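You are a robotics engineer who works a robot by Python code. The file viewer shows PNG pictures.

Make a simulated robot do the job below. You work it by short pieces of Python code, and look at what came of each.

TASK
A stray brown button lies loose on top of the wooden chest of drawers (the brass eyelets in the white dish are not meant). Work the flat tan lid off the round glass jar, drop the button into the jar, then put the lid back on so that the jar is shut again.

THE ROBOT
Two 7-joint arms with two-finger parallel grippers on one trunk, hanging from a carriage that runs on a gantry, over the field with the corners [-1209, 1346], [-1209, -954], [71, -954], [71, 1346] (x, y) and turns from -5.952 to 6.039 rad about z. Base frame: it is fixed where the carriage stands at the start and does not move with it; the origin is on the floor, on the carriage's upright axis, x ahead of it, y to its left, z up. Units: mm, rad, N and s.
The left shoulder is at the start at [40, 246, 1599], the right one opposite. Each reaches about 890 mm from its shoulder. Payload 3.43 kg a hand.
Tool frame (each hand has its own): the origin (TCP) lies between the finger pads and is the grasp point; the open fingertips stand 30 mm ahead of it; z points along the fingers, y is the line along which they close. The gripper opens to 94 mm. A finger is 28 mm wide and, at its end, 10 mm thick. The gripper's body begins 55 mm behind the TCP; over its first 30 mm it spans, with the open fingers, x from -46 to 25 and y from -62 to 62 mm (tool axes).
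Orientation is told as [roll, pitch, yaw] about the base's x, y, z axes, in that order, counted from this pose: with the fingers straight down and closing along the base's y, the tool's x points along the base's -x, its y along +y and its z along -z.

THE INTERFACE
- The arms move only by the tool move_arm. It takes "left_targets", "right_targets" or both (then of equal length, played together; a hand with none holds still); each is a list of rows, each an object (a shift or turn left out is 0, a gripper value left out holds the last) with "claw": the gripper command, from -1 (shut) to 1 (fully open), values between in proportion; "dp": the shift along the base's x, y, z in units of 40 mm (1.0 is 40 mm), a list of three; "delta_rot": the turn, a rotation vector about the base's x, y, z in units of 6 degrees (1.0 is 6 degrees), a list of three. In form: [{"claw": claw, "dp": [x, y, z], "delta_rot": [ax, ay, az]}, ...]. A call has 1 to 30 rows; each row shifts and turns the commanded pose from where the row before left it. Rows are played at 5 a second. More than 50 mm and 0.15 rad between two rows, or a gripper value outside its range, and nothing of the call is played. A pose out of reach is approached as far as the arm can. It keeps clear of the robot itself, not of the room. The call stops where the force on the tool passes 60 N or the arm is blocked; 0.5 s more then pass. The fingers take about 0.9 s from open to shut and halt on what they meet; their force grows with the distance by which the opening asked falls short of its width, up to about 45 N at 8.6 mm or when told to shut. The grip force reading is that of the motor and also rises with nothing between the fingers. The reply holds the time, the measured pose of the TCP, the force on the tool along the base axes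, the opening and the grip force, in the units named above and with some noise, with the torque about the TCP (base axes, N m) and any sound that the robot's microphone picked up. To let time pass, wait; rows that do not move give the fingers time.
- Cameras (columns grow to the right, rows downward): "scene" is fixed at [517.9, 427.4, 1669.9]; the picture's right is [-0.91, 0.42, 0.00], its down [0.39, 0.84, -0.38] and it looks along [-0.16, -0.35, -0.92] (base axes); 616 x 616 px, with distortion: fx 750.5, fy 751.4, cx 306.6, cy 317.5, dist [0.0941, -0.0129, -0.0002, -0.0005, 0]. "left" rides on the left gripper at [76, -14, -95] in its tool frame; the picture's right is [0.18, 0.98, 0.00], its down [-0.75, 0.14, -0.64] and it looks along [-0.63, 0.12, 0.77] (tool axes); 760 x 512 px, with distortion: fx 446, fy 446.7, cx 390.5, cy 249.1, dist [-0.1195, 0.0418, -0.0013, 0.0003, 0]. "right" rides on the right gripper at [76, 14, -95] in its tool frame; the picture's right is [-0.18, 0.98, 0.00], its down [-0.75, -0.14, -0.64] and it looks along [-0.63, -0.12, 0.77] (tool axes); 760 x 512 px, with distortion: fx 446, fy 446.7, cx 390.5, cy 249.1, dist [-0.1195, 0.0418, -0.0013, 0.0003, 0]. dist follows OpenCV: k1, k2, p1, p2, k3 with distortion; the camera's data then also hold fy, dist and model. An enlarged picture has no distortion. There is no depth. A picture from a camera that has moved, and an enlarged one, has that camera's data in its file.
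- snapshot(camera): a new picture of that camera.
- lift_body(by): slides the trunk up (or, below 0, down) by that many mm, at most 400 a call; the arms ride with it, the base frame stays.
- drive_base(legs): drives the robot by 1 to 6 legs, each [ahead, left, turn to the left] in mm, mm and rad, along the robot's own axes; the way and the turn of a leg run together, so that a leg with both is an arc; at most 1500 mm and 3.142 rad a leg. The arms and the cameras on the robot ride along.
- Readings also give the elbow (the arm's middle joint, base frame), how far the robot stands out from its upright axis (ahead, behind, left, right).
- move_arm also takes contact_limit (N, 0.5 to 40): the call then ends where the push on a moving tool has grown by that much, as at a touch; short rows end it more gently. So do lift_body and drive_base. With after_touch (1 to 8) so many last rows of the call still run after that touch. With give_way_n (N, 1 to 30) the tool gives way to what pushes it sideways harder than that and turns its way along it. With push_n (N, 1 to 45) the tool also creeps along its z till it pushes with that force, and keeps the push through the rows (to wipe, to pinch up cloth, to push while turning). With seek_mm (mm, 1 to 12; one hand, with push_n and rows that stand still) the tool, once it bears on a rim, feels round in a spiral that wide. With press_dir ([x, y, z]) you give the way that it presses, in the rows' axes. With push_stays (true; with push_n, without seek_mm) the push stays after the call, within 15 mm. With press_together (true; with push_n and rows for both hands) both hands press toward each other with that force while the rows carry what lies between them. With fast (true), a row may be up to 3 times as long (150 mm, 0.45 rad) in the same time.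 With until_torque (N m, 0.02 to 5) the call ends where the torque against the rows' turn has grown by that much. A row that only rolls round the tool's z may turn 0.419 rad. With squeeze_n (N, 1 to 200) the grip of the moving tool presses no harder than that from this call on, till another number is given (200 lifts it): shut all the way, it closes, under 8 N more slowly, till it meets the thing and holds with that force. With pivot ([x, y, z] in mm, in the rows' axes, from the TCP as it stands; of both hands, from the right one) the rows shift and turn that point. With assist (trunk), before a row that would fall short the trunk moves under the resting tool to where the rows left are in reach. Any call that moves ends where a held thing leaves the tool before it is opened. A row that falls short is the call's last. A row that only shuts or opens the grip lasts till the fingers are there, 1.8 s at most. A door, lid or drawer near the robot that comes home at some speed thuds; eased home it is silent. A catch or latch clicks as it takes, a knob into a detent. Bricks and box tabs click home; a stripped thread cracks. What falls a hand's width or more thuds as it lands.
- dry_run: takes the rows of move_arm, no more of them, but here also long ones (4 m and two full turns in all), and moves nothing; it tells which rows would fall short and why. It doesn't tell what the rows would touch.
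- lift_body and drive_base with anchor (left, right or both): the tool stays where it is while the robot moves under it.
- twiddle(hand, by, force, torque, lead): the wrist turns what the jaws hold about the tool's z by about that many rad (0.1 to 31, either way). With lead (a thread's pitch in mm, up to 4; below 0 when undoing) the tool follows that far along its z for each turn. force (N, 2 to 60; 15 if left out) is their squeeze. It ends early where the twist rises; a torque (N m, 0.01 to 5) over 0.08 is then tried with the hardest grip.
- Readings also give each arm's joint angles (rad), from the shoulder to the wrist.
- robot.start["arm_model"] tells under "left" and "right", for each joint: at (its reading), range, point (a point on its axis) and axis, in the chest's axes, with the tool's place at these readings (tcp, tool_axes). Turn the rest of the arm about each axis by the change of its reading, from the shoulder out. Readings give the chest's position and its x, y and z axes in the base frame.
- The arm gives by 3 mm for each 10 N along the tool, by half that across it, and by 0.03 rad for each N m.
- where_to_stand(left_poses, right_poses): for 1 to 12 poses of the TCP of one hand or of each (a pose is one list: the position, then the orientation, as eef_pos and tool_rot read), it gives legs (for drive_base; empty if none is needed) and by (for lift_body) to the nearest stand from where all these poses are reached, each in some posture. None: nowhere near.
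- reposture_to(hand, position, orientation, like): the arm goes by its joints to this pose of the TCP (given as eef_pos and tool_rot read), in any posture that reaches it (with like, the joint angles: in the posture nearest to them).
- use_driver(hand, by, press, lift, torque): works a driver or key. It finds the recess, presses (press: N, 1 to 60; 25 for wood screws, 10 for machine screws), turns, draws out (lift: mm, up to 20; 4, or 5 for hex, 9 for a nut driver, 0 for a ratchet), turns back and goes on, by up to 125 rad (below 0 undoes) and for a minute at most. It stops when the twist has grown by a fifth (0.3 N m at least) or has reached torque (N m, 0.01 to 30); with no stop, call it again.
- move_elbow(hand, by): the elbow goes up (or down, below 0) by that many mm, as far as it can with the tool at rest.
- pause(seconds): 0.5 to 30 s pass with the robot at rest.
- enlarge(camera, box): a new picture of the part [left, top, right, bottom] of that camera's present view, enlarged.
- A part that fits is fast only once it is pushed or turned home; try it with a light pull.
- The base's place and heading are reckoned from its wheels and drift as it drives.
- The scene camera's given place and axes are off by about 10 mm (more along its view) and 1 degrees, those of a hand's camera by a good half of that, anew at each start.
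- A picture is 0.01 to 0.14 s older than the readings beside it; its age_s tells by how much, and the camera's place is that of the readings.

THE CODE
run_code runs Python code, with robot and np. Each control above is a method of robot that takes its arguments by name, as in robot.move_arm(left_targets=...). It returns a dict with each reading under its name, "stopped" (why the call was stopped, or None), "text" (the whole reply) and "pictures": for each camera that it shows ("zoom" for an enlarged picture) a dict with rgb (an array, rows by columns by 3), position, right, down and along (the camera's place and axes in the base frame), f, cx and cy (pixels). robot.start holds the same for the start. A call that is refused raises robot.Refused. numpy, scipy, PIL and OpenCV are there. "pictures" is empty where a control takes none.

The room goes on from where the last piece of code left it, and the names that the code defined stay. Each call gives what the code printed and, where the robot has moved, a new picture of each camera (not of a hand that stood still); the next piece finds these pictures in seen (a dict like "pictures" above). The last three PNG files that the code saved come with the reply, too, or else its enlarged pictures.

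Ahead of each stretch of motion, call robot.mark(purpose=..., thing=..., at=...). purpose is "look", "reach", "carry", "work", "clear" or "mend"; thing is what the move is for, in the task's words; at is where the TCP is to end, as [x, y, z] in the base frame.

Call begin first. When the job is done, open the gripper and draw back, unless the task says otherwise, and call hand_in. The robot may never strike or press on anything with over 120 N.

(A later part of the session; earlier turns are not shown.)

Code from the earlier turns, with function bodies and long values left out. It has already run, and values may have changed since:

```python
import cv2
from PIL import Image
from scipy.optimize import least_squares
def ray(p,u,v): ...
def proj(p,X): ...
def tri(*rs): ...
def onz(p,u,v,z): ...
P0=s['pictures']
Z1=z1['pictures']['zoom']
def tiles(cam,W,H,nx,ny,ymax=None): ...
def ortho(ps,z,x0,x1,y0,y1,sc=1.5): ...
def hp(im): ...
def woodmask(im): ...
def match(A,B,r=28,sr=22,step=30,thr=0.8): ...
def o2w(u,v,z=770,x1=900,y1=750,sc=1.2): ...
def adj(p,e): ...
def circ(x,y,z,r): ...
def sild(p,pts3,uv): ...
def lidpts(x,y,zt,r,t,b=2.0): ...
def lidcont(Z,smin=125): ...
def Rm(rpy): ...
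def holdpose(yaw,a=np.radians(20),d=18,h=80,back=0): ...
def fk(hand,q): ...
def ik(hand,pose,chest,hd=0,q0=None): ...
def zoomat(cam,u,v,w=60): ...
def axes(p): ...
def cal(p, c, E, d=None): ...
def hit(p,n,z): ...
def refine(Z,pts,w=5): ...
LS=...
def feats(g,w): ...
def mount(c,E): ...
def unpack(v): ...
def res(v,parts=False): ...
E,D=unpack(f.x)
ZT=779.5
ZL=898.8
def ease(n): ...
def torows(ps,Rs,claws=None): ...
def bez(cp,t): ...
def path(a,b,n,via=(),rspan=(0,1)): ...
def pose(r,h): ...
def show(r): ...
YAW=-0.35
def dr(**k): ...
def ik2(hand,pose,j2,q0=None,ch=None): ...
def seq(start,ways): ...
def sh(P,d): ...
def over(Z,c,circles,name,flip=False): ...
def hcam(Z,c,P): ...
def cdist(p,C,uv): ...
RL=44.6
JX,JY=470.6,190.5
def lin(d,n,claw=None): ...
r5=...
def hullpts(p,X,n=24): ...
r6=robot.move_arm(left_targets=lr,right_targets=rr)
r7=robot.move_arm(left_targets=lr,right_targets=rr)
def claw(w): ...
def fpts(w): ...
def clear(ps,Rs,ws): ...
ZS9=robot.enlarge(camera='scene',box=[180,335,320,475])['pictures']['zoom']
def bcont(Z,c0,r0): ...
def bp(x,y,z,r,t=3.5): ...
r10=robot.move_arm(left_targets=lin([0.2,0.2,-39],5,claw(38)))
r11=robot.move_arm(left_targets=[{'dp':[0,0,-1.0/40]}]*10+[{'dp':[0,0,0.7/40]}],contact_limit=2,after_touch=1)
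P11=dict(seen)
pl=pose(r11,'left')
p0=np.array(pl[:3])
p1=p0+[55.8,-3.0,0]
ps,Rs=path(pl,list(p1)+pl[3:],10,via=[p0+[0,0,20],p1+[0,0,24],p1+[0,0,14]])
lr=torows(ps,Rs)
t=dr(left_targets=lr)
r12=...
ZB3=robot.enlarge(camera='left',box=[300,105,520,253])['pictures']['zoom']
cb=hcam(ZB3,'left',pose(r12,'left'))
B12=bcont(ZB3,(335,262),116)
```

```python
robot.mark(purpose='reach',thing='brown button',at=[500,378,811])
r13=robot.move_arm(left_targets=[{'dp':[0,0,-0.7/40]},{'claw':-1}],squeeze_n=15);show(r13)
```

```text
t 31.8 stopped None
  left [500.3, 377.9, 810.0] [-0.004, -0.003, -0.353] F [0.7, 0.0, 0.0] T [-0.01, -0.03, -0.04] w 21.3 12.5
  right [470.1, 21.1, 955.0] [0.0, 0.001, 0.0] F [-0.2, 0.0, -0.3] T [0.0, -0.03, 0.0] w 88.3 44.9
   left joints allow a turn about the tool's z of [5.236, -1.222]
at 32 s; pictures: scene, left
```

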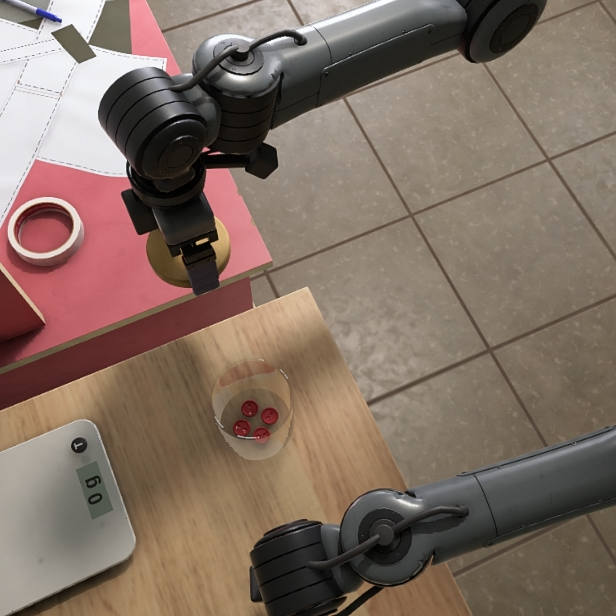

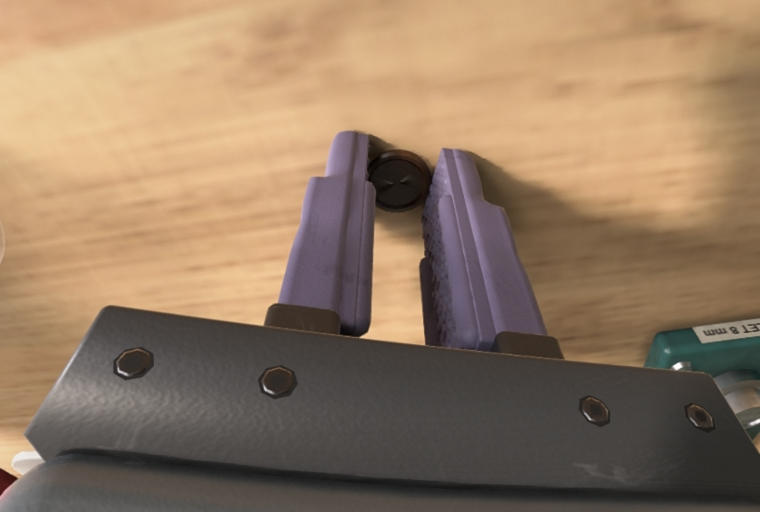

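```python
pl=pose(r13,'left');p0=np.array(pl[:3])
for roll in(0,-0.06,-0.12):
    Rt=Rm([roll,0,YAW]);tip=np.array([JX,JY,884+18]);OV=list(tip-Rt[:,2]*30)+[roll,0,YAW]
    IN=list(np.array([JX,JY,884])+Rt[:,2]*0)+[roll,0,YAW]
    ps,Rs=path(pl,OV,14,via=[p0+[0,0,150],np.array(OV[:3])+[5,90,35]])
    ps2,Rs2=path(OV,IN,6)
    print(roll,dr(left_targets=torows(ps,Rs)+torows(ps2,Rs2)))
    print(clear(ps,Rs,[22]*15),clear(ps2,Rs2,[30]*7))
print(ps.round())
```

```text
0 every row is in reach
[(80.3, 0), (80.2, 10), (79.6, 24), (80.6, 42), (84.9, 63), (92.6, 86), (88.4, 108), (73.0, 126), (54.5, 136), (39.7, 140), (34.1, 139), (30.5, 135), (25.6, 130), (22.3, 126), (23.6, 122)] [(21.5, 122), (17.7, 118), (12.7, 109), (11.8, 98), (7.4, 88), (6.6, 79), (6.6, 74)]
-0.06 every row is in reach
[(80.3, 0), (80.3, 10), (79.9, 24), (81.2, 41), (86.0, 63), (94.2, 85), (89.0, 108), (73.3, 125), (55.1, 136), (40.5, 139), (34.8, 138), (30.1, 134), (24.5, 129), (21.2, 125), (22.6, 121)] [(20.3, 121), (16.7, 116), (12.7, 108), (11.1, 97), (6.9, 86), (6.2, 78), (6.1, 73)]
-0.12 every row is in reach
[(80.3, 0), (80.4, 10), (80.2, 23), (81.8, 41), (87.1, 62), (95.8, 85), (89.5, 107), (73.6, 125), (55.6, 135), (41.3, 138), (35.3, 137), (29.5, 133), (23.3, 128), (20.0, 123), (21.8, 120)] [(19.2, 120), (15.9, 115), (13.0, 106), (10.4, 96), (6.9, 85), (6.0, 77), (5.7, 72)]
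[[500. 378. 810.]
 [500. 378. 819.]
 [500. 377. 833.]
 [500. 375. 851.]
 [499. 371. 872.]
 [497. 363. 895.]
 [494. 349. 917.]
 [490. 329. 935.]
 [485. 304. 946.]
 [481. 278. 949.]
 [478. 254. 948.]
 [475. 233. 944.]
 [473. 216. 939.]
 [472. 203. 935.]
 [472. 194. 932.]]
at 32 s; pictures: scene
```

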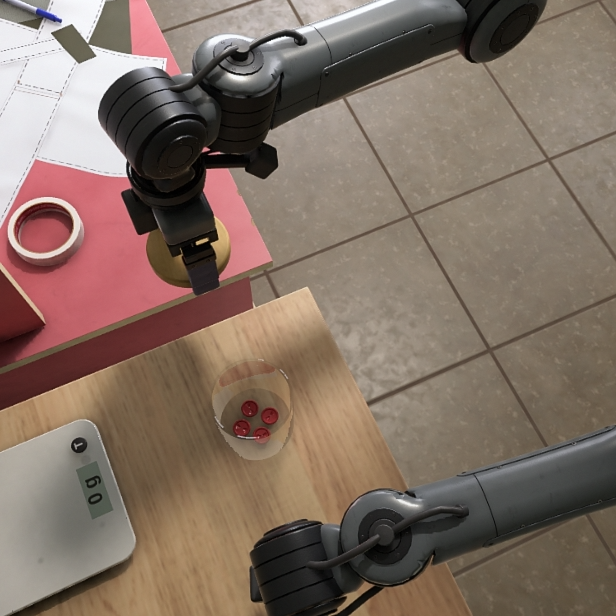

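```python
roll=-0.05
Rt=Rm([roll,0,YAW]);OV=list(np.array([JX,JY,884+18])-Rt[:,2]*30)+[roll,0,YAW]
ps,Rs=path(pl,OV,14,via=[p0+[0,0,150],np.array(OV[:3])+[5,90,35]])
robot.mark(purpose='carry',thing='brown button',at=[JX,JY,884])
r14=robot.move_arm(left_targets=torows(ps,Rs));show(r14)
Z=robot.enlarge(camera='left',box=[180,0,620,296])['pictures']['zoom']
cb=hcam(Z,'left',pose(r14,'left'));im=Z['rgb'].copy()
for C in(circ(JX,JY,884,44.5),):
    for uu,vv in proj(cb,C[::5]): cv2.circle(im,(int(round(uu)),int(round(vv))),1,(0,255,0),-1)
Image.fromarray(im).save('a.png')
```

```text
t 36.9 stopped None
  left [470.3, 190.8, 931.8] [-0.049, -0.002, -0.353] F [-0.2, -0.4, -1.2] T [-0.01, 0.0, 0.01] w 21.3 12.2
  right [469.9, 21.2, 955.9] [0.0, 0.001, 0.0] F [-0.3, 0.2, -1.4] T [0.01, 0.02, 0.0] w 88.3 44.9
   left joints allow a turn about the tool's z of [5.76, -0.873]
at 37 s; pictures: scene, left, a.png
```

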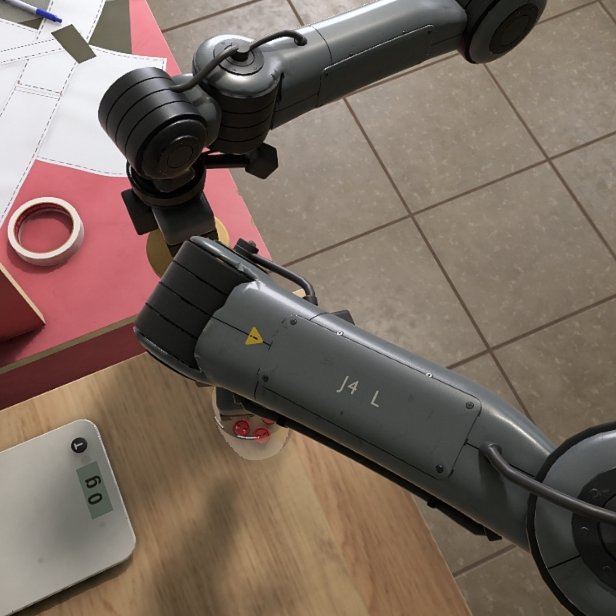

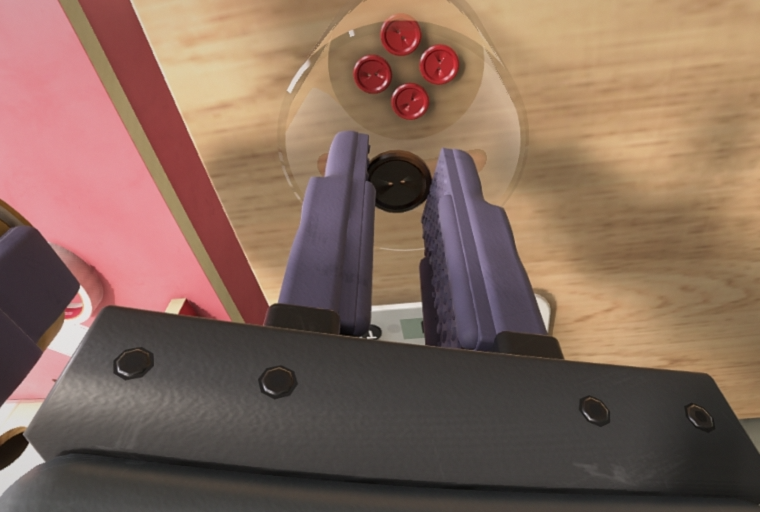

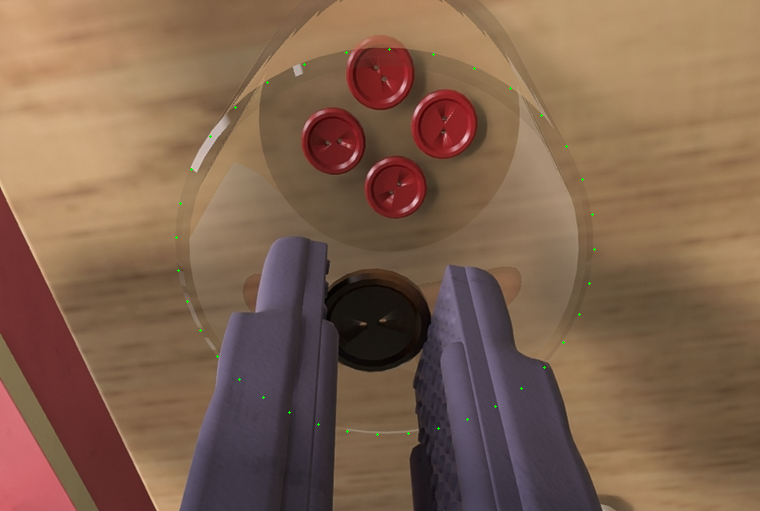

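```python
print(r14['text'])
lr=lin(Rt[:,2]*50+[0.5,1.0,0],6)
t=dr(left_targets=lr);print(t)
if t.startswith('every'):
    r15=robot.move_arm(left_targets=lr);show(r15)
    if r15['stopped'] is None:
        robot.mark(purpose='clear',thing='brown button',at=r15['left_eef_pos'])
        r16=robot.move_arm(left_targets=[{'claw':claw(30)}]);show(r16)
```

```text
time: 36.9
left_eef_pos: [470.3, 190.8, 931.8]
left_tool_rot: [-0.049, -0.002, -0.353]
left_contact_force: [-0.2, -0.4, -1.2]
left_wrist_torque: [-0.01, 0.0, 0.01]
left_grip_width: 21.3
left_finger_force: 12.2
left_joint angles: [1.152, 0.098, -1.637, 1.155, -1.267, -0.298, 2.234]
left_elbow: [349.8, 448.0, 1279.9]
right_eef_pos: [469.9, 21.2, 955.9]
right_tool_rot: [0.0, 0.001, 0.0]
right_contact_force: [-0.3, 0.2, -1.4]
right_wrist_torque: [0.01, 0.02, 0.0]
right_grip_width: 88.3
right_finger_force: 44.9
right_joint angles: [0.136, -0.037, -0.131, 1.677, -0.082, -1.819, 0.215]
right_elbow: [118.1, -30.3, 1086.7]
left joints allow a turn about the tool's z of: [5.76, -0.873]
trunk travel left (down, up): [-572.0, 209.0]
robot x, y, heading: [1.2, 196.8, 0.003]
stands out: [558.0, 94.0, 319.0, 305.0]
chest position: [-0.6, 196.9, 1417.7]
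chest axes: [[1.0, 0.0001, 0.0], [-0.0001, 1.0, 0.0001], [0.0, -0.0001, 1.0]]
every row is in reach
t 38.4 stopped None
  left [469.4, 189.7, 882.8] [-0.047, -0.002, -0.354] F [0.0, 0.2, -0.4] T [0.02, 0.03, -0.01] w 21.3 12.6
  right [469.9, 21.2, 955.9] [0.0, 0.001, 0.0] F [0.4, -0.1, -0.5] T [-0.02, -0.04, 0.02] w 88.3 45.1
   left joints allow a turn about the tool's z of [5.76, -2.443]
t 39.2 stopped None
  left [469.4, 189.6, 882.7] [-0.047, -0.002, -0.354] F [0.5, 0.1, -0.4] T [-0.02, -0.03, -0.01] w 30.4 0.0
  right [469.9, 21.2, 955.9] [0.0, 0.001, 0.0] F [-0.2, 1.0, -1.4] T [-0.03, 0.0, -0.01] w 88.3 45.1
   left_mean force [-0.01, -0.11, 0.0]
   right_mean force [0.11, 0.06, -0.38]
   left joints allow a turn about the tool's z of [5.76, -2.443]
at 39 s; pictures: scene, left
```

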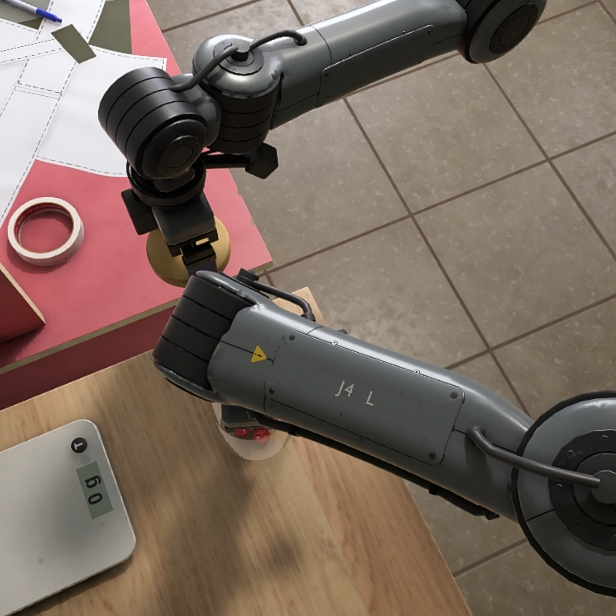

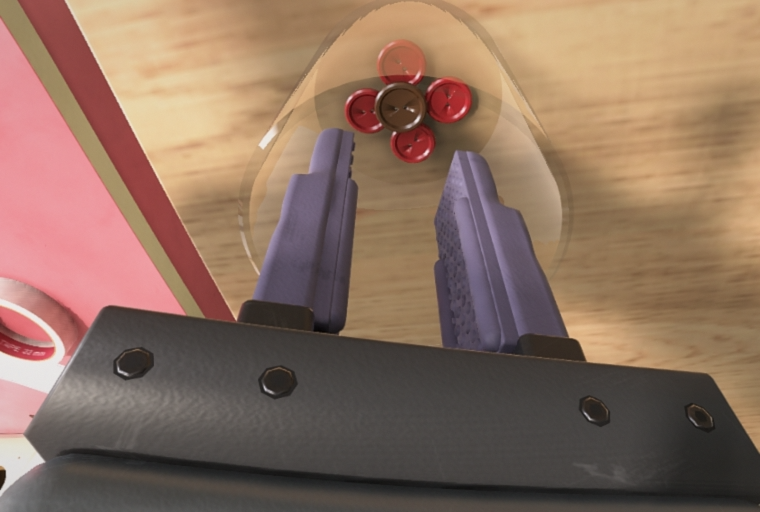

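```python
pl=pose(r16,'left');p0=np.array(pl[:3]);up=-Rt[:,2]
PARK=[425,375,925,0,0,-0.8]
ps,Rs=path(pl,PARK,16,via=[p0+up*70,p0+up*85,p0+up*75+[-10,50,0]],rspan=(0.25,1))
wsl=[30]*9+list(np.linspace(40,94,8))
print(ps.round());print(clear(ps,Rs,wsl))
lr=torows(ps,Rs,[None if w==30 else claw(w) for w in wsl[1:]])
pr=pose(r16,'right');q0=np.array(pr[:3])
ABOVE=[470.4,190.8,935,0,0,0]
psr,Rsr=path(pr[:3]+[0,0,0],ABOVE,14,via=[q0+[0,140,0],[470.4,190.8,956]])
print(psr.round())
rr=[{}]*8+torows(psr,Rsr);lr+=[{}]*(len(rr)-len(lr))
print(dr(left_targets=lr,right_targets=rr))
print(r16['left_joint angles'],r16['left_elbow'])
for j2 in(0.3,0.5,0.7):
    q,e,pts=ik2('left',PARK,j2,q0=np.array(r16['left_joint angles']));print(q,e,pts[3])
print(proj(hcam(P0['left'],'left',PARK),np.array([[JX,JY,884],[JX,JY,ZT]])))
```

```text
[[469. 190. 883.]
 [470. 190. 890.]
 [470. 190. 900.]
 [470. 191. 913.]
 [470. 194. 928.]
 [469. 200. 944.]
 [465. 217. 953.]
 [461. 237. 954.]
 [456. 257. 951.]
 [451. 277. 948.]
 [446. 297. 944.]
 [441. 315. 939.]
 [436. 332. 935.]
 [433. 347. 932.]
 [429. 359. 929.]
 [427. 368. 927.]
 [425. 375. 925.]]
[(4.7, 72), (5.0, 79), (8.2, 89), (10.6, 102), (16.2, 117), (29.2, 134), (38.4, 143), (40.4, 144), (38.1, 141), (37.0, 137), (44.1, 133), (56.4, 129), (70.2, 125), (83.4, 122), (94.8, 119), (103.8, 117), (110.0, 116)]
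[[470.  21. 956.]
 [470.  27. 956.]
 [470.  36. 956.]
 [470.  47. 956.]
 [470.  61. 956.]
 [470.  76. 956.]
 [470.  93. 956.]
 [470. 110. 956.]
 [470. 128. 955.]
 [470. 144. 954.]
 [470. 160. 953.]
 [470. 173. 951.]
 [470. 184. 947.]
 [470. 190. 941.]
 [470. 191. 935.]]
every row is in reach
[1.08, 0.045, -1.679, 1.005, -1.162, -0.3, 2.129] [338.1, 428.7, 1253.8]
[ 1.672  0.3   -2.563  1.726 -0.605 -0.031  2.128] 1.6866524061268148e-13 [ 369.717  527.873 1426.8  ]
[ 1.465  0.5   -2.193  1.688 -0.91  -0.166  1.932] 9.414983956259037e-13 [ 345.879  584.229 1368.758]
[ 1.034  0.622 -1.541  1.619 -1.288 -0.442  1.697] 0.12342711707230042 [ 292.9    616.004 1270.406]
[[174.136 390.62 ]
 [223.163 266.852]]
at 39 s; pictures: scene
```

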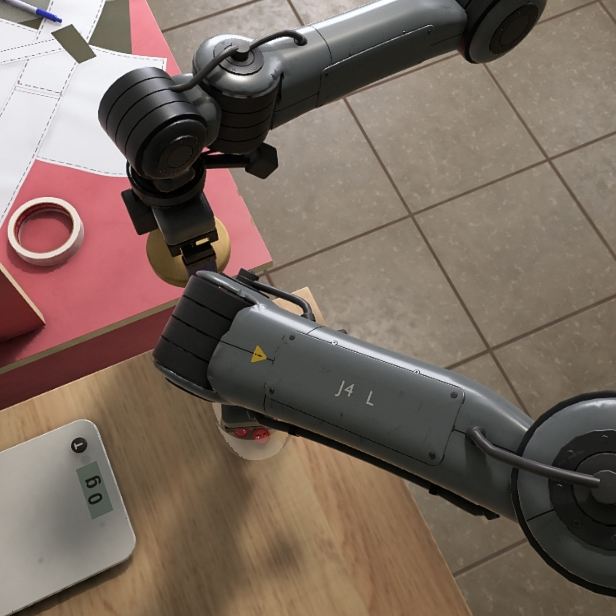

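```python
for P in([470,360,985],[450,360,985],[490,360,985],[470,360,960]):
    q=proj(hcam(P0['left'],'left',P+pl[3:]),circ(JX,JY,884,44.5));print(P,q.min(0),q.max(0))
PARK=[480,360,985]+pl[3:]
ps,Rs=path(pl,PARK,14,via=[p0+up*65,p0+up*75,p0+up*80+[0,45,0]])
wsl=[30]*8+list(np.linspace(40,94,7))
print(ps.round());print(clear(ps,Rs,wsl))
lr=torows(ps,Rs,[None if w==30 else claw(w) for w in wsl[1:]])
rr=torows(psr,Rsr)
print(dr(left_targets=lr+[{}]*len(rr),right_targets=[{}]*len(lr)+rr))
```

```text
[470, 360, 985] [-1.716 67.249] [167.536 221.559]
[450, 360, 985] [ 23.693 107.722] [183.756 247.801]
[490, 360, 985] [-31.217  21.609] [149.996 192.9  ]
[470, 360, 960] [-41.795  86.1  ] [146.    248.805]
[[469. 190. 883.]
 [470. 190. 890.]
 [470. 191. 901.]
 [470. 192. 916.]
 [470. 196. 933.]
 [471. 207. 949.]
 [472. 226. 958.]
 [473. 248. 964.]
 [474. 270. 969.]
 [475. 291. 972.]
 [476. 310. 976.]
 [478. 327. 979.]
 [479. 342. 982.]
 [479. 353. 984.]
 [480. 360. 985.]]
[(4.7, 72), (5.0, 80), (9.1, 91), (11.5, 105), (19.6, 122), (33.7, 138), (43.6, 148), (50.7, 153), (56.0, 158), (62.5, 161), (71.5, 165), (80.8, 168), (89.0, 170), (95.0, 172), (98.3, 173)]
every row is in reach
at 39 s; pictures: scene
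```

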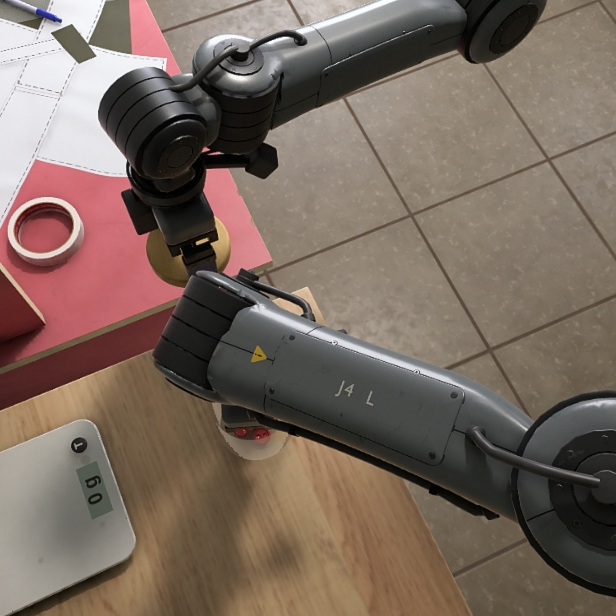

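```python
PARK=[450,380,980]+pl[3:]
ps,Rs=path(pl,PARK,14,via=[p0+up*68,p0+up*78,p0+up*80+[0,45,0]])
print(clear(ps,Rs,wsl))
lr=torows(ps,Rs,[None if w==30 else claw(w) for w in wsl[1:]])
t=dr(left_targets=lr+[{}]*len(rr),right_targets=[{}]*len(lr)+rr);print(t)
if t.startswith('every'):
    robot.mark(purpose='clear',thing='glass jar',at=PARK[:3])
    r17=robot.move_arm(left_targets=lr);show(r17);print(r17['left_joint angles'],r17['left_elbow'])
    ZS17=robot.enlarge(camera='scene',box=[180,335,320,475])['pictures']['zoom']
    Image.fromarray(np.hstack([ZS9['rgb'],ZS17['rgb']])).save('a.png')
    for (x,y,r) in((307,322,45),(355,110,22),(457,173,28)):
        a,b=hp(ZS9['rgb']),hp(ZS17['rgb']);rs=cv2.matchTemplate(b[y-r-15:y+r+15,x-r-15:x+r+15],a[y-r:y+r,x-r:x+r],cv2.TM_CCOEFF_NORMED);print(cv2.minMaxLoc(rs)[1],np.array(cv2.minMaxLoc(rs)[3])-15)
```

```text
[(4.7, 72), (5.1, 80), (10.1, 93), (12.0, 108), (23.3, 127), (37.7, 142), (46.5, 150), (51.6, 154), (56.7, 157), (66.1, 160), (78.0, 162), (89.8, 164), (99.8, 166), (107.2, 167), (111.4, 168)]
every row is in reach
t 42.5 stopped None
  left [451.1, 380.0, 979.0] [-0.047, -0.002, -0.353] F [-0.4, 0.1, 0.7] T [-0.01, 0.0, 0.04] w 93.8 0.1
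  right [469.9, 21.2, 955.9] [0.0, 0.001, 0.0] F [0.0, 0.3, 0.0] T [-0.04, -0.04, 0.04] w 88.3 45.1
   left joints allow a turn about the tool's z of [5.411, -0.873]
[1.29, 0.651, -1.721, 1.672, -1.243, -0.216, 2.213] [313.1, 623.9, 1334.3]
0.6276548504829407 [0 0]
0.9986748695373535 [0 0]
0.9996818900108337 [0 0]
at 42 s; pictures: scene, left, a.png
```

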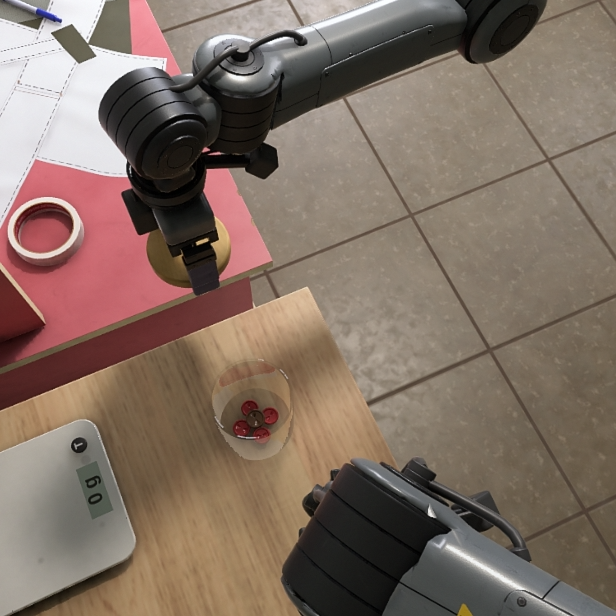

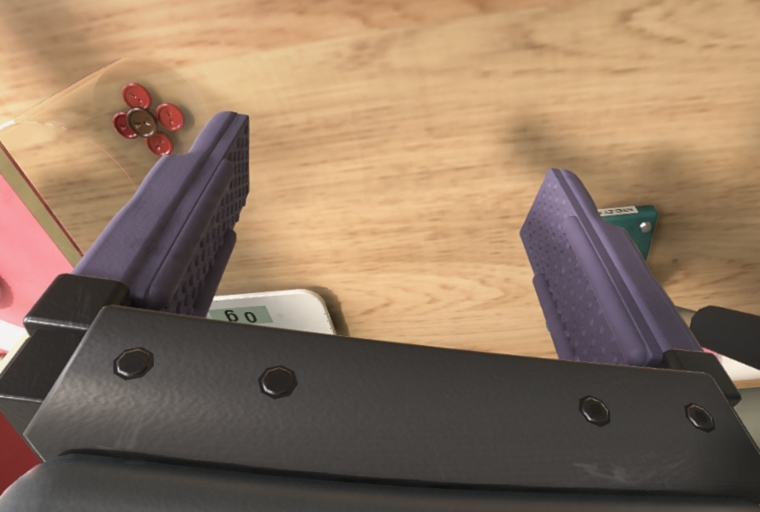

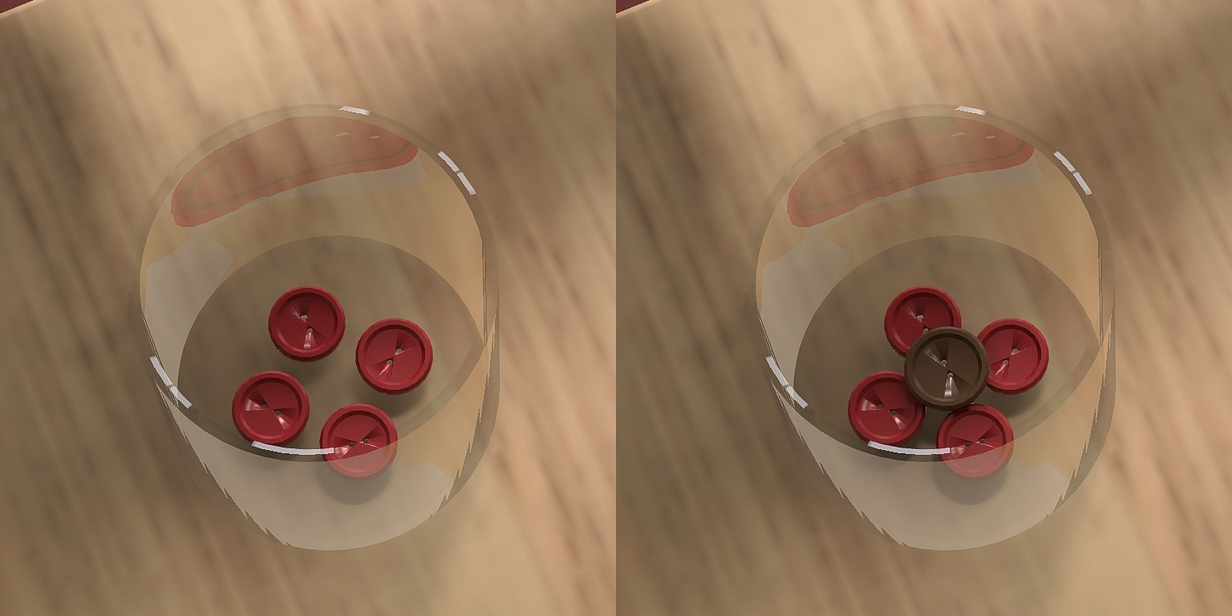

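```python
q1=q0+[0.7,170.2,-22]
psr,Rsr=path(list(q0)+[0,0,0],list(q1)+[0,0,0],14,via=[q0+[0,140,0],q1+[0,0,22]])
rr=torows(psr,Rsr)
t=dr(right_targets=rr+[{'dp':[0,0,-0.1]}]*8);print(t)
if t.startswith('every'):
    robot.mark(purpose='carry',thing='tan lid',at=[470.5,191,916])
    r18=robot.move_arm(right_targets=rr);show(r18);print(r18['right_joint angles'])
    for r in(r5,r6,r7,r18): print(fk('right',r['right_joint angles'])[0]+r['chest position'],r['right_eef_pos'])
    ZR18=robot.enlarge(camera='right',box=[150,20,610,330])['pictures']['zoom']
    ZL18=robot.enlarge(camera='left',box=[0,50,260,225])['pictures']['zoom']
    ZS18=robot.enlarge(camera='scene',box=[180,335,320,475])['pictures']['zoom']
```

```text
every row is in reach
t 45.7 stopped None
  left [451.1, 379.7, 978.9] [-0.044, 0.004, -0.353] F [0.3, -1.0, 0.7] T [0.01, 0.01, 0.0] w 93.8 0.0
  right [470.8, 190.3, 932.9] [0.0, 0.001, 0.0] F [0.1, -1.2, 0.3] T [0.04, 0.01, 0.0] w 88.3 45.0
   right joints allow a turn about the tool's z of [2.967, -0.698]
[0.269, -0.145, -0.492, 1.403, 0.01, -1.709, 0.501]
[471.636 189.85  917.441] [470.7, 190.0, 916.2]
[471.211 191.445 916.461] [470.2, 190.8, 916.8]
[471.655 190.915 930.938] [471.4, 191.1, 930.0]
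[470.58  190.391 932.165] [470.8, 190.3, 932.9]
at 46 s; pictures: scene, right, 199_zoom.png, 200_zoom.png, 201_zoom.png
```

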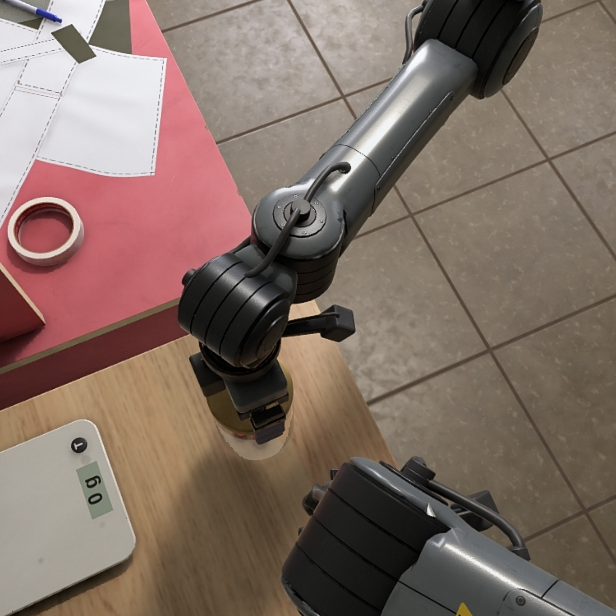

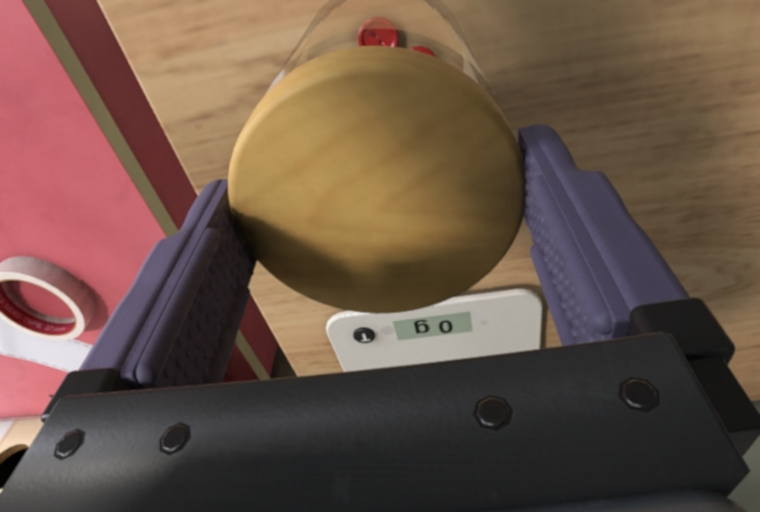

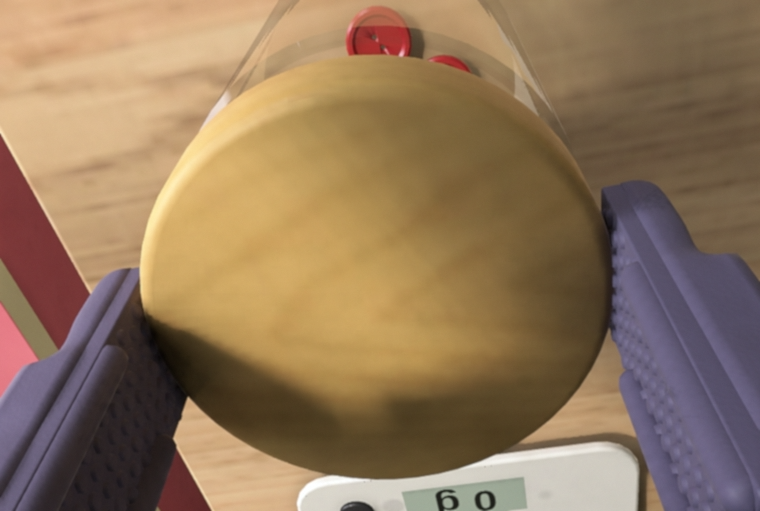

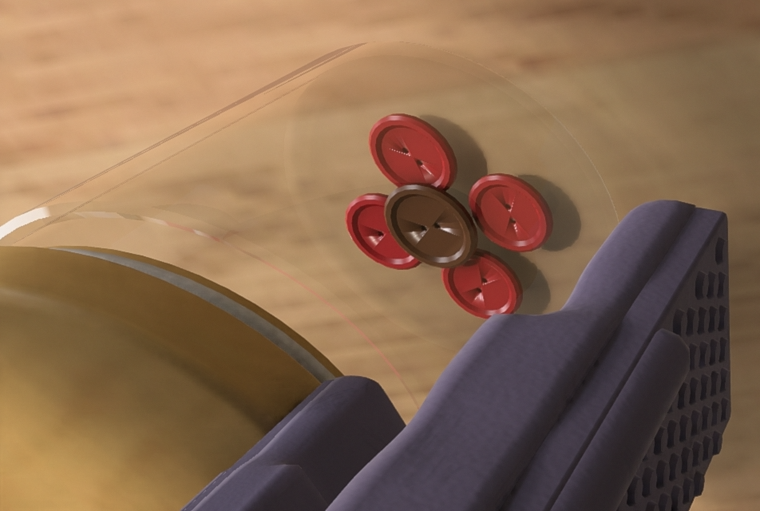

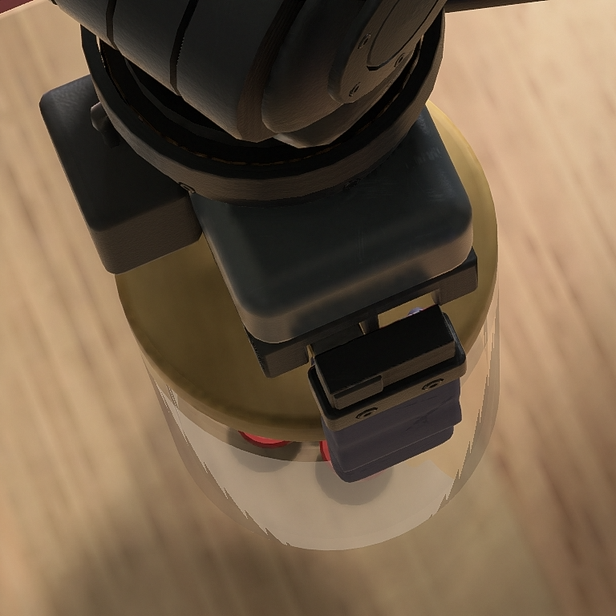

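```python
cr=hcam(ZR18,'right',pose(r18,'right'));T=np.array(r18['right_eef_pos'])
L=refine(ZR18,hullpts(cr,lidpts(T[0],T[1],T[2]-17,RL,14.4,2.5)),8)
fr=least_squares(lambda v:sild(cr,lidpts(v[0],v[1],v[2],RL,14.4,2.5),L),T-[0,0,17],loss='cauchy');print('lid in hand',fr.x-T)
cs=cal(ZS18,'scene',E);c1=cal(Z1,'scene',E)
f1=least_squares(lambda v:sild(c1,lidpts(v[0],v[1],ZL,v[2],14.4,2.5),LS[0][2]),[JX,JY,RL]);print('lid at start',f1.x)
Lq=[(116,280),(126,318),(150,366),(190,405),(240,427),(300,436),(430,101),(462,133),(486,175),(497,225),(495,290),(481,338)]
for dz in(16,17):
    f2=least_squares(lambda v:sild(cs,lidpts(v[0],v[1],ZL+dz,f1.x[2],14.4,2.5),Lq),[JX,JY]);print(dz,f2.x-f1.x[:2],f2.fun.round(1))
im=cv2.resize(ZR18['rgb'][:200,150:620],None,fx=2.5,fy=2.5,interpolation=cv2.INTER_CUBIC)
for C in(circ(fr.x[0],fr.x[1],884,44.6),circ(fr.x[0],fr.x[1],850,44.6)):
    for uu,vv in proj(cr,C[::3]): cv2.circle(im,(int(round((uu-150+.5)*2.5)),int(round((vv+.5)*2.5))),2,(0,255,0),-1)
Image.fromarray(im).save('a.png')
```

```text
lid in hand [ -0.159  -0.074 -16.517]
lid at start [471.218 190.82   44.883]
16 [-0.287 -0.683] [ 0.1  1.4  2.3  1.5 -2.2 -3.9 -0.9 -0.4  0.1 -0.3  0.9  4. ]
17 [-0.211 -0.443] [-0.2  1.1  2.1  1.4 -2.3 -3.9 -1.3 -0.6 -0.1 -0.4  0.9  4. ]
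at 46 s; pictures: a.png
```

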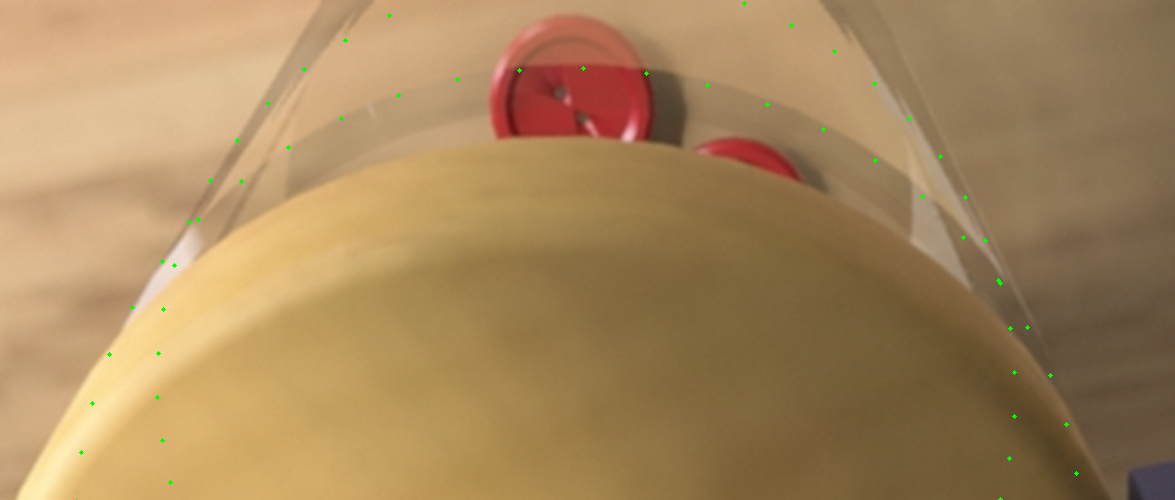

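```python
robot.mark(purpose='work',thing='tan lid',at=[470.8,190.8,916])
rr=[{'dp':[0,0.5/40,-3/40]}]+[{'dp':[0,0,-2.5/40]}]*4+[{'dp':[0,0,-1.5/40]}]*9
r19=robot.move_arm(right_targets=rr,contact_limit=24);print(r19['text'])
ZR19=robot.enlarge(camera='right',box=[150,20,610,330])['pictures']['zoom']
ZL19=robot.enlarge(camera='left',box=[0,50,260,225])['pictures']['zoom']
ZS19=robot.enlarge(camera='scene',box=[180,335,320,475])['pictures']['zoom']
```

```text
time: 49.4
left_eef_pos: [451.2, 379.7, 979.2]
left_tool_rot: [-0.044, 0.004, -0.353]
left_contact_force: [0.2, 0.5, -1.0]
left_wrist_torque: [-0.01, 0.03, 0.02]
left_grip_width: 93.8
left_finger_force: 0.1
left_joint angles: [1.292, 0.649, -1.721, 1.672, -1.244, -0.216, 2.215]
left_elbow: [313.1, 623.9, 1334.3]
right_eef_pos: [470.0, 192.9, 914.1]
right_tool_rot: [0.0, 0.001, 0.0]
right_contact_force: [0.2, 0.2, 0.5]
right_wrist_torque: [0.07, 0.01, -0.02]
right_grip_width: 88.3
right_finger_force: 45.0
right_joint angles: [0.265, -0.145, -0.494, 1.36, 0.012, -1.662, 0.501]
right_elbow: [152.3, 15.0, 1104.6]
right joints allow a turn about the tool's z of: [1.396, -4.712]
trunk travel left (down, up): [-572.0, 209.0]
robot x, y, heading: [1.3, 196.8, 0.003]
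stands out: [531.0, 94.0, 500.0, 311.0]
chest position: [-0.5, 196.8, 1417.4]
chest axes: [[1.0, 0.0001, 0.0], [-0.0001, 1.0, -0.0001], [0.0, 0.0001, 1.0]]
heard: snap
stopped in row 14 (right hand): the force on the tool changed by as much as was asked; the commanded pose now lies on the row's line, as far along as the tool got
at 49 s; pictures: scene, right, 204_zoom.png, 205_zoom.png, 206_zoom.png
```

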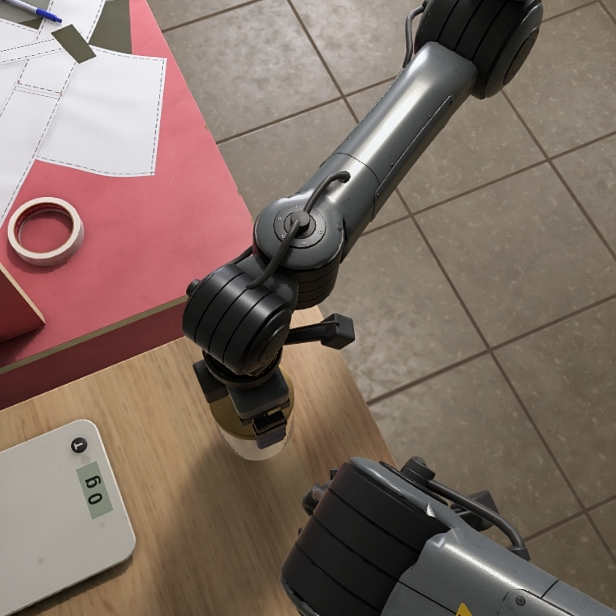

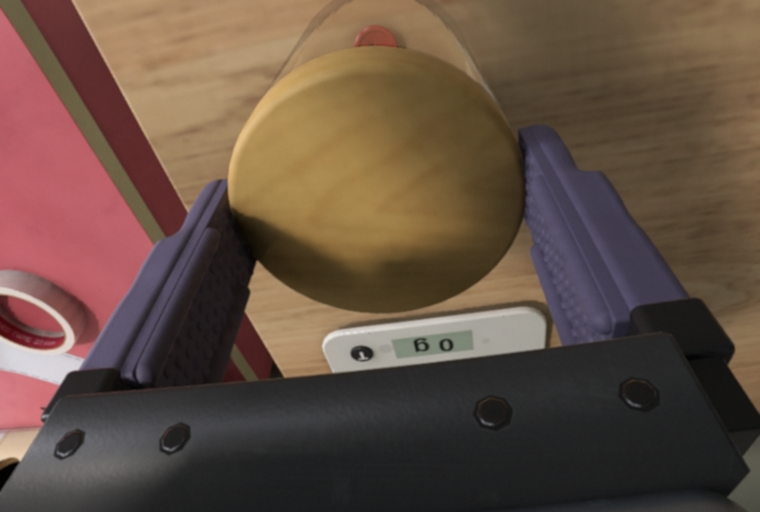

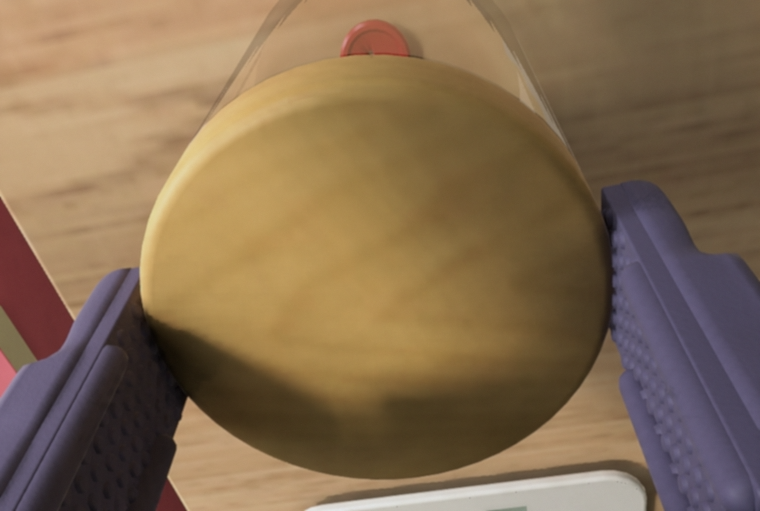

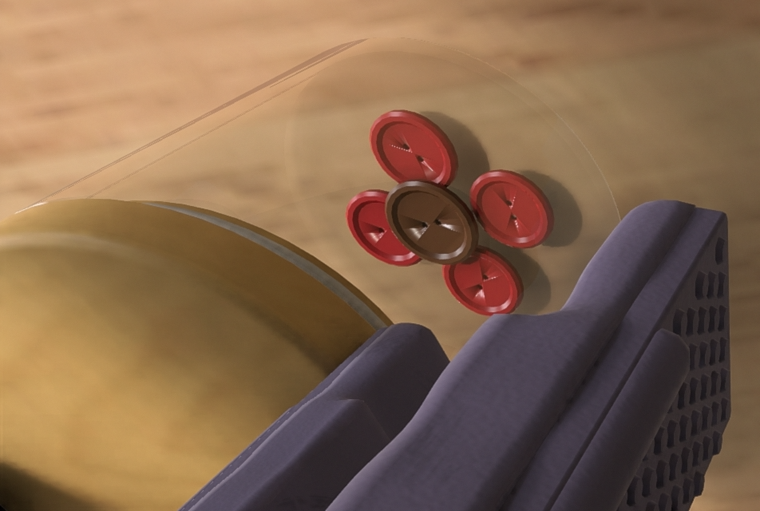

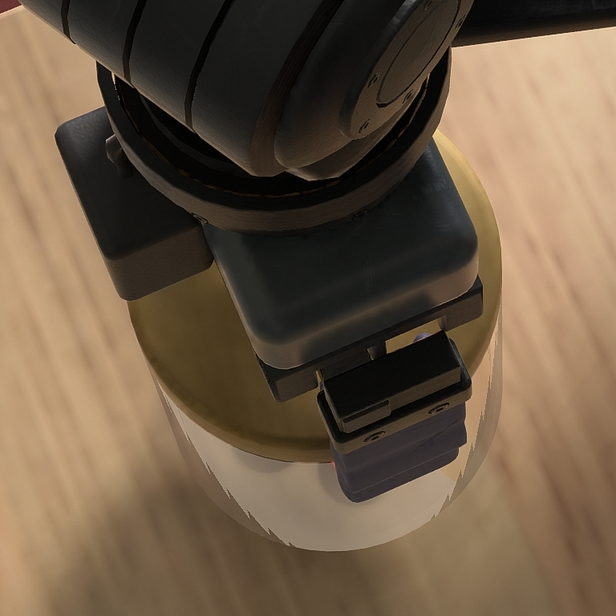

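```python
robot.mark(purpose='work',thing='tan lid',at=[470.3,191.5,918])
r20=robot.move_arm(right_targets=[{'dp':[0,0,1.5/40]}]*2+[{},{},{}]);show(r20)
ZR20=robot.enlarge(camera='right',box=[150,20,610,330])['pictures']['zoom']
ZL20=robot.enlarge(camera='left',box=[0,50,260,225])['pictures']['zoom']
def shift(A,B,x,y,r,m=15):
    a,b=hp(A['rgb']),hp(B['rgb']);rs=cv2.matchTemplate(b[y-r-m:y+r+m,x-r-m:x+r+m],a[y-r:y+r,x-r:x+r],cv2.TM_CCOEFF_NORMED);return round(cv2.minMaxLoc(rs)[1],2),np.array(cv2.minMaxLoc(rs)[3])-m
print('left view: buttons',shift(ZL19,ZL20,440,200,70),'lid',shift(ZL19,ZL20,250,240,50),'wood',shift(ZL19,ZL20,110,70,50))
print('right view: red button',shift(ZR19,ZR20,375,32,17,12),'scale',shift(ZR19,ZR20,620,478,18,12))
```

```text
t 50.4 stopped None
  left [450.9, 379.8, 979.0] [-0.044, 0.004, -0.353] F [0.0, 0.0, -0.5] T [-0.01, -0.02, -0.03] w 93.8 0.1
  right [470.8, 191.3, 917.6] [0.0, 0.001, 0.0] F [0.1, 0.1, -3.5] T [0.02, -0.05, -0.01] w 88.3 44.8
   left_mean force [-0.19, 0.15, -0.42]
   right_mean force [-0.06, -0.1, -3.62]
   right joints allow a turn about the tool's z of [1.571, -1.571]
left view: buttons (0.96, array([-6,  5])) lid (0.96, array([-7,  8])) wood (0.98, array([0, 2]))
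right view: red button (1.0, array([0, 0])) scale (1.0, array([ 0, -3]))
at 50 s; pictures: scene, 209_zoom.png, 210_zoom.png
```

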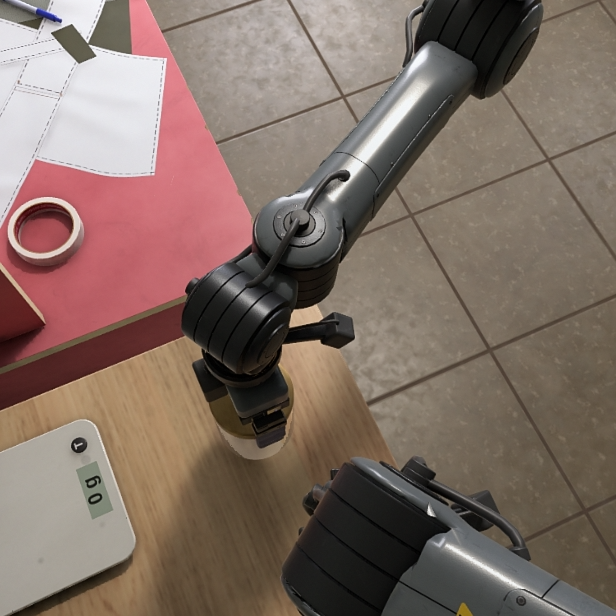

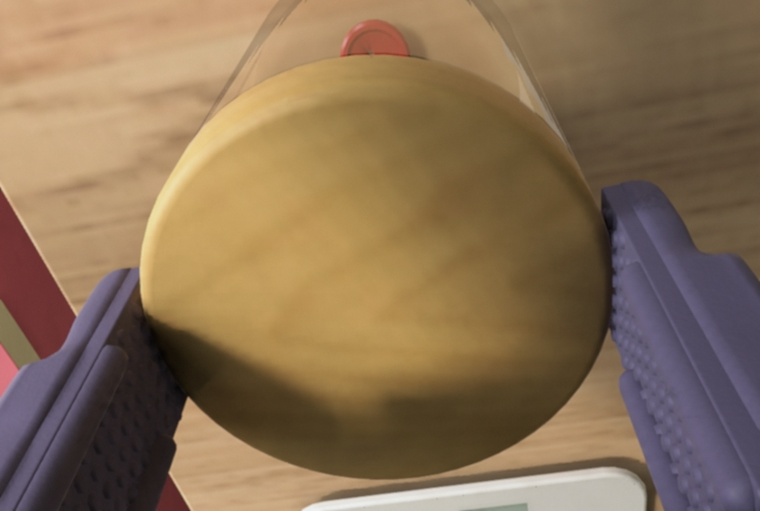

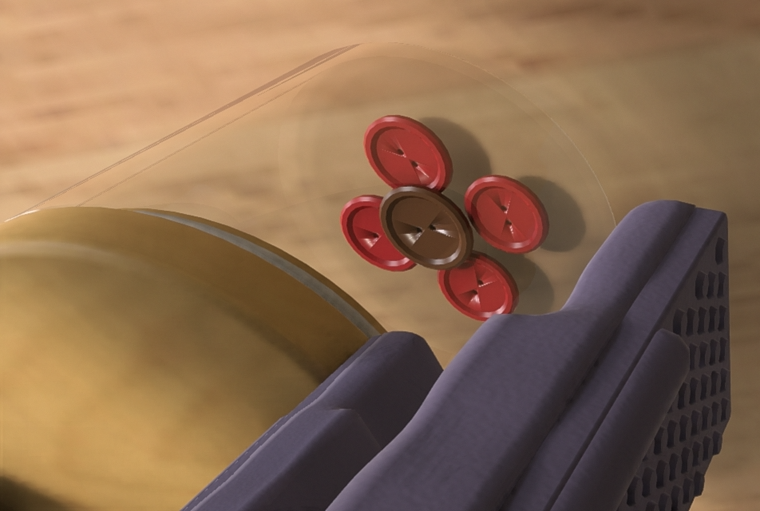

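```python
robot.mark(purpose='carry',thing='glass jar',at=[470.5,191.3,915.5])
r21=robot.move_arm(right_targets=[{'dp':[0,0,-1.6/40]}]*2);show(r21)
pr=pose(r21,'right');q0=np.array(pr[:3]);END=list(q0+[-10,-75,85])+[0,0,0]
psr,Rsr=path(list(q0)+[0,0,0],END,10,via=[q0+[0,0,45],q0+[0,0,70]])
print(psr.round(1))
rr=[{'claw':1}]+torows(psr,Rsr);t=dr(right_targets=rr);print(t)
if t.startswith('every') and r21['right_contact_force'][2]>-1.8:
    robot.mark(purpose='clear',thing='tan lid',at=[float(x) for x in END[:3]])
    r22=robot.move_arm(right_targets=rr);show(r22)
    ZS22=robot.enlarge(camera='scene',box=[180,335,320,475])['pictures']['zoom']
    ZL22=robot.enlarge(camera='left',box=[0,50,260,225])['pictures']['zoom']
    Image.fromarray(np.hstack([Z1['rgb'],ZS22['rgb']])).save('a.png');Image.fromarray(ZL22['rgb']).save('b.png')
```

```text
t 51.0 stopped None
  left [450.8, 379.8, 979.0] [-0.044, 0.004, -0.353] F [-0.3, -0.5, -0.3] T [-0.01, 0.02, -0.01] w 93.8 0.1
  right [472.3, 190.5, 914.6] [0.0, 0.001, 0.0] F [-1.8, -0.8, -1.2] T [0.04, 0.02, 0.02] w 88.3 44.4
   right joints allow a turn about the tool's z of [1.396, -4.712]
[[472.3 190.5 914.6]
 [472.3 190.5 921.2]
 [472.3 190.3 931.8]
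 [472.1 189.2 945.7]
 [471.6 184.9 961.4]
 [470.2 174.8 975.7]
 [468.3 160.4 985.6]
 [466.3 145.4 991.8]
 [464.5 132.1 995.8]
 [463.2 121.9 998.2]
 [462.3 115.5 999.6]]
every row is in reach
t 54.1 stopped None
  left [451.2, 379.9, 979.0] [-0.044, 0.004, -0.351] F [0.1, 0.4, -0.2] T [0.01, 0.02, 0.02] w 93.8 0.1
  right [461.9, 116.0, 1001.2] [0.001, 0.001, 0.0] F [0.0, -0.1, -0.5] T [-0.01, -0.01, -0.02] w 93.9 0.0
   right joints allow a turn about the tool's z of [3.142, 0.0]
at 54 s; pictures: scene, right, a.png, b.png
```

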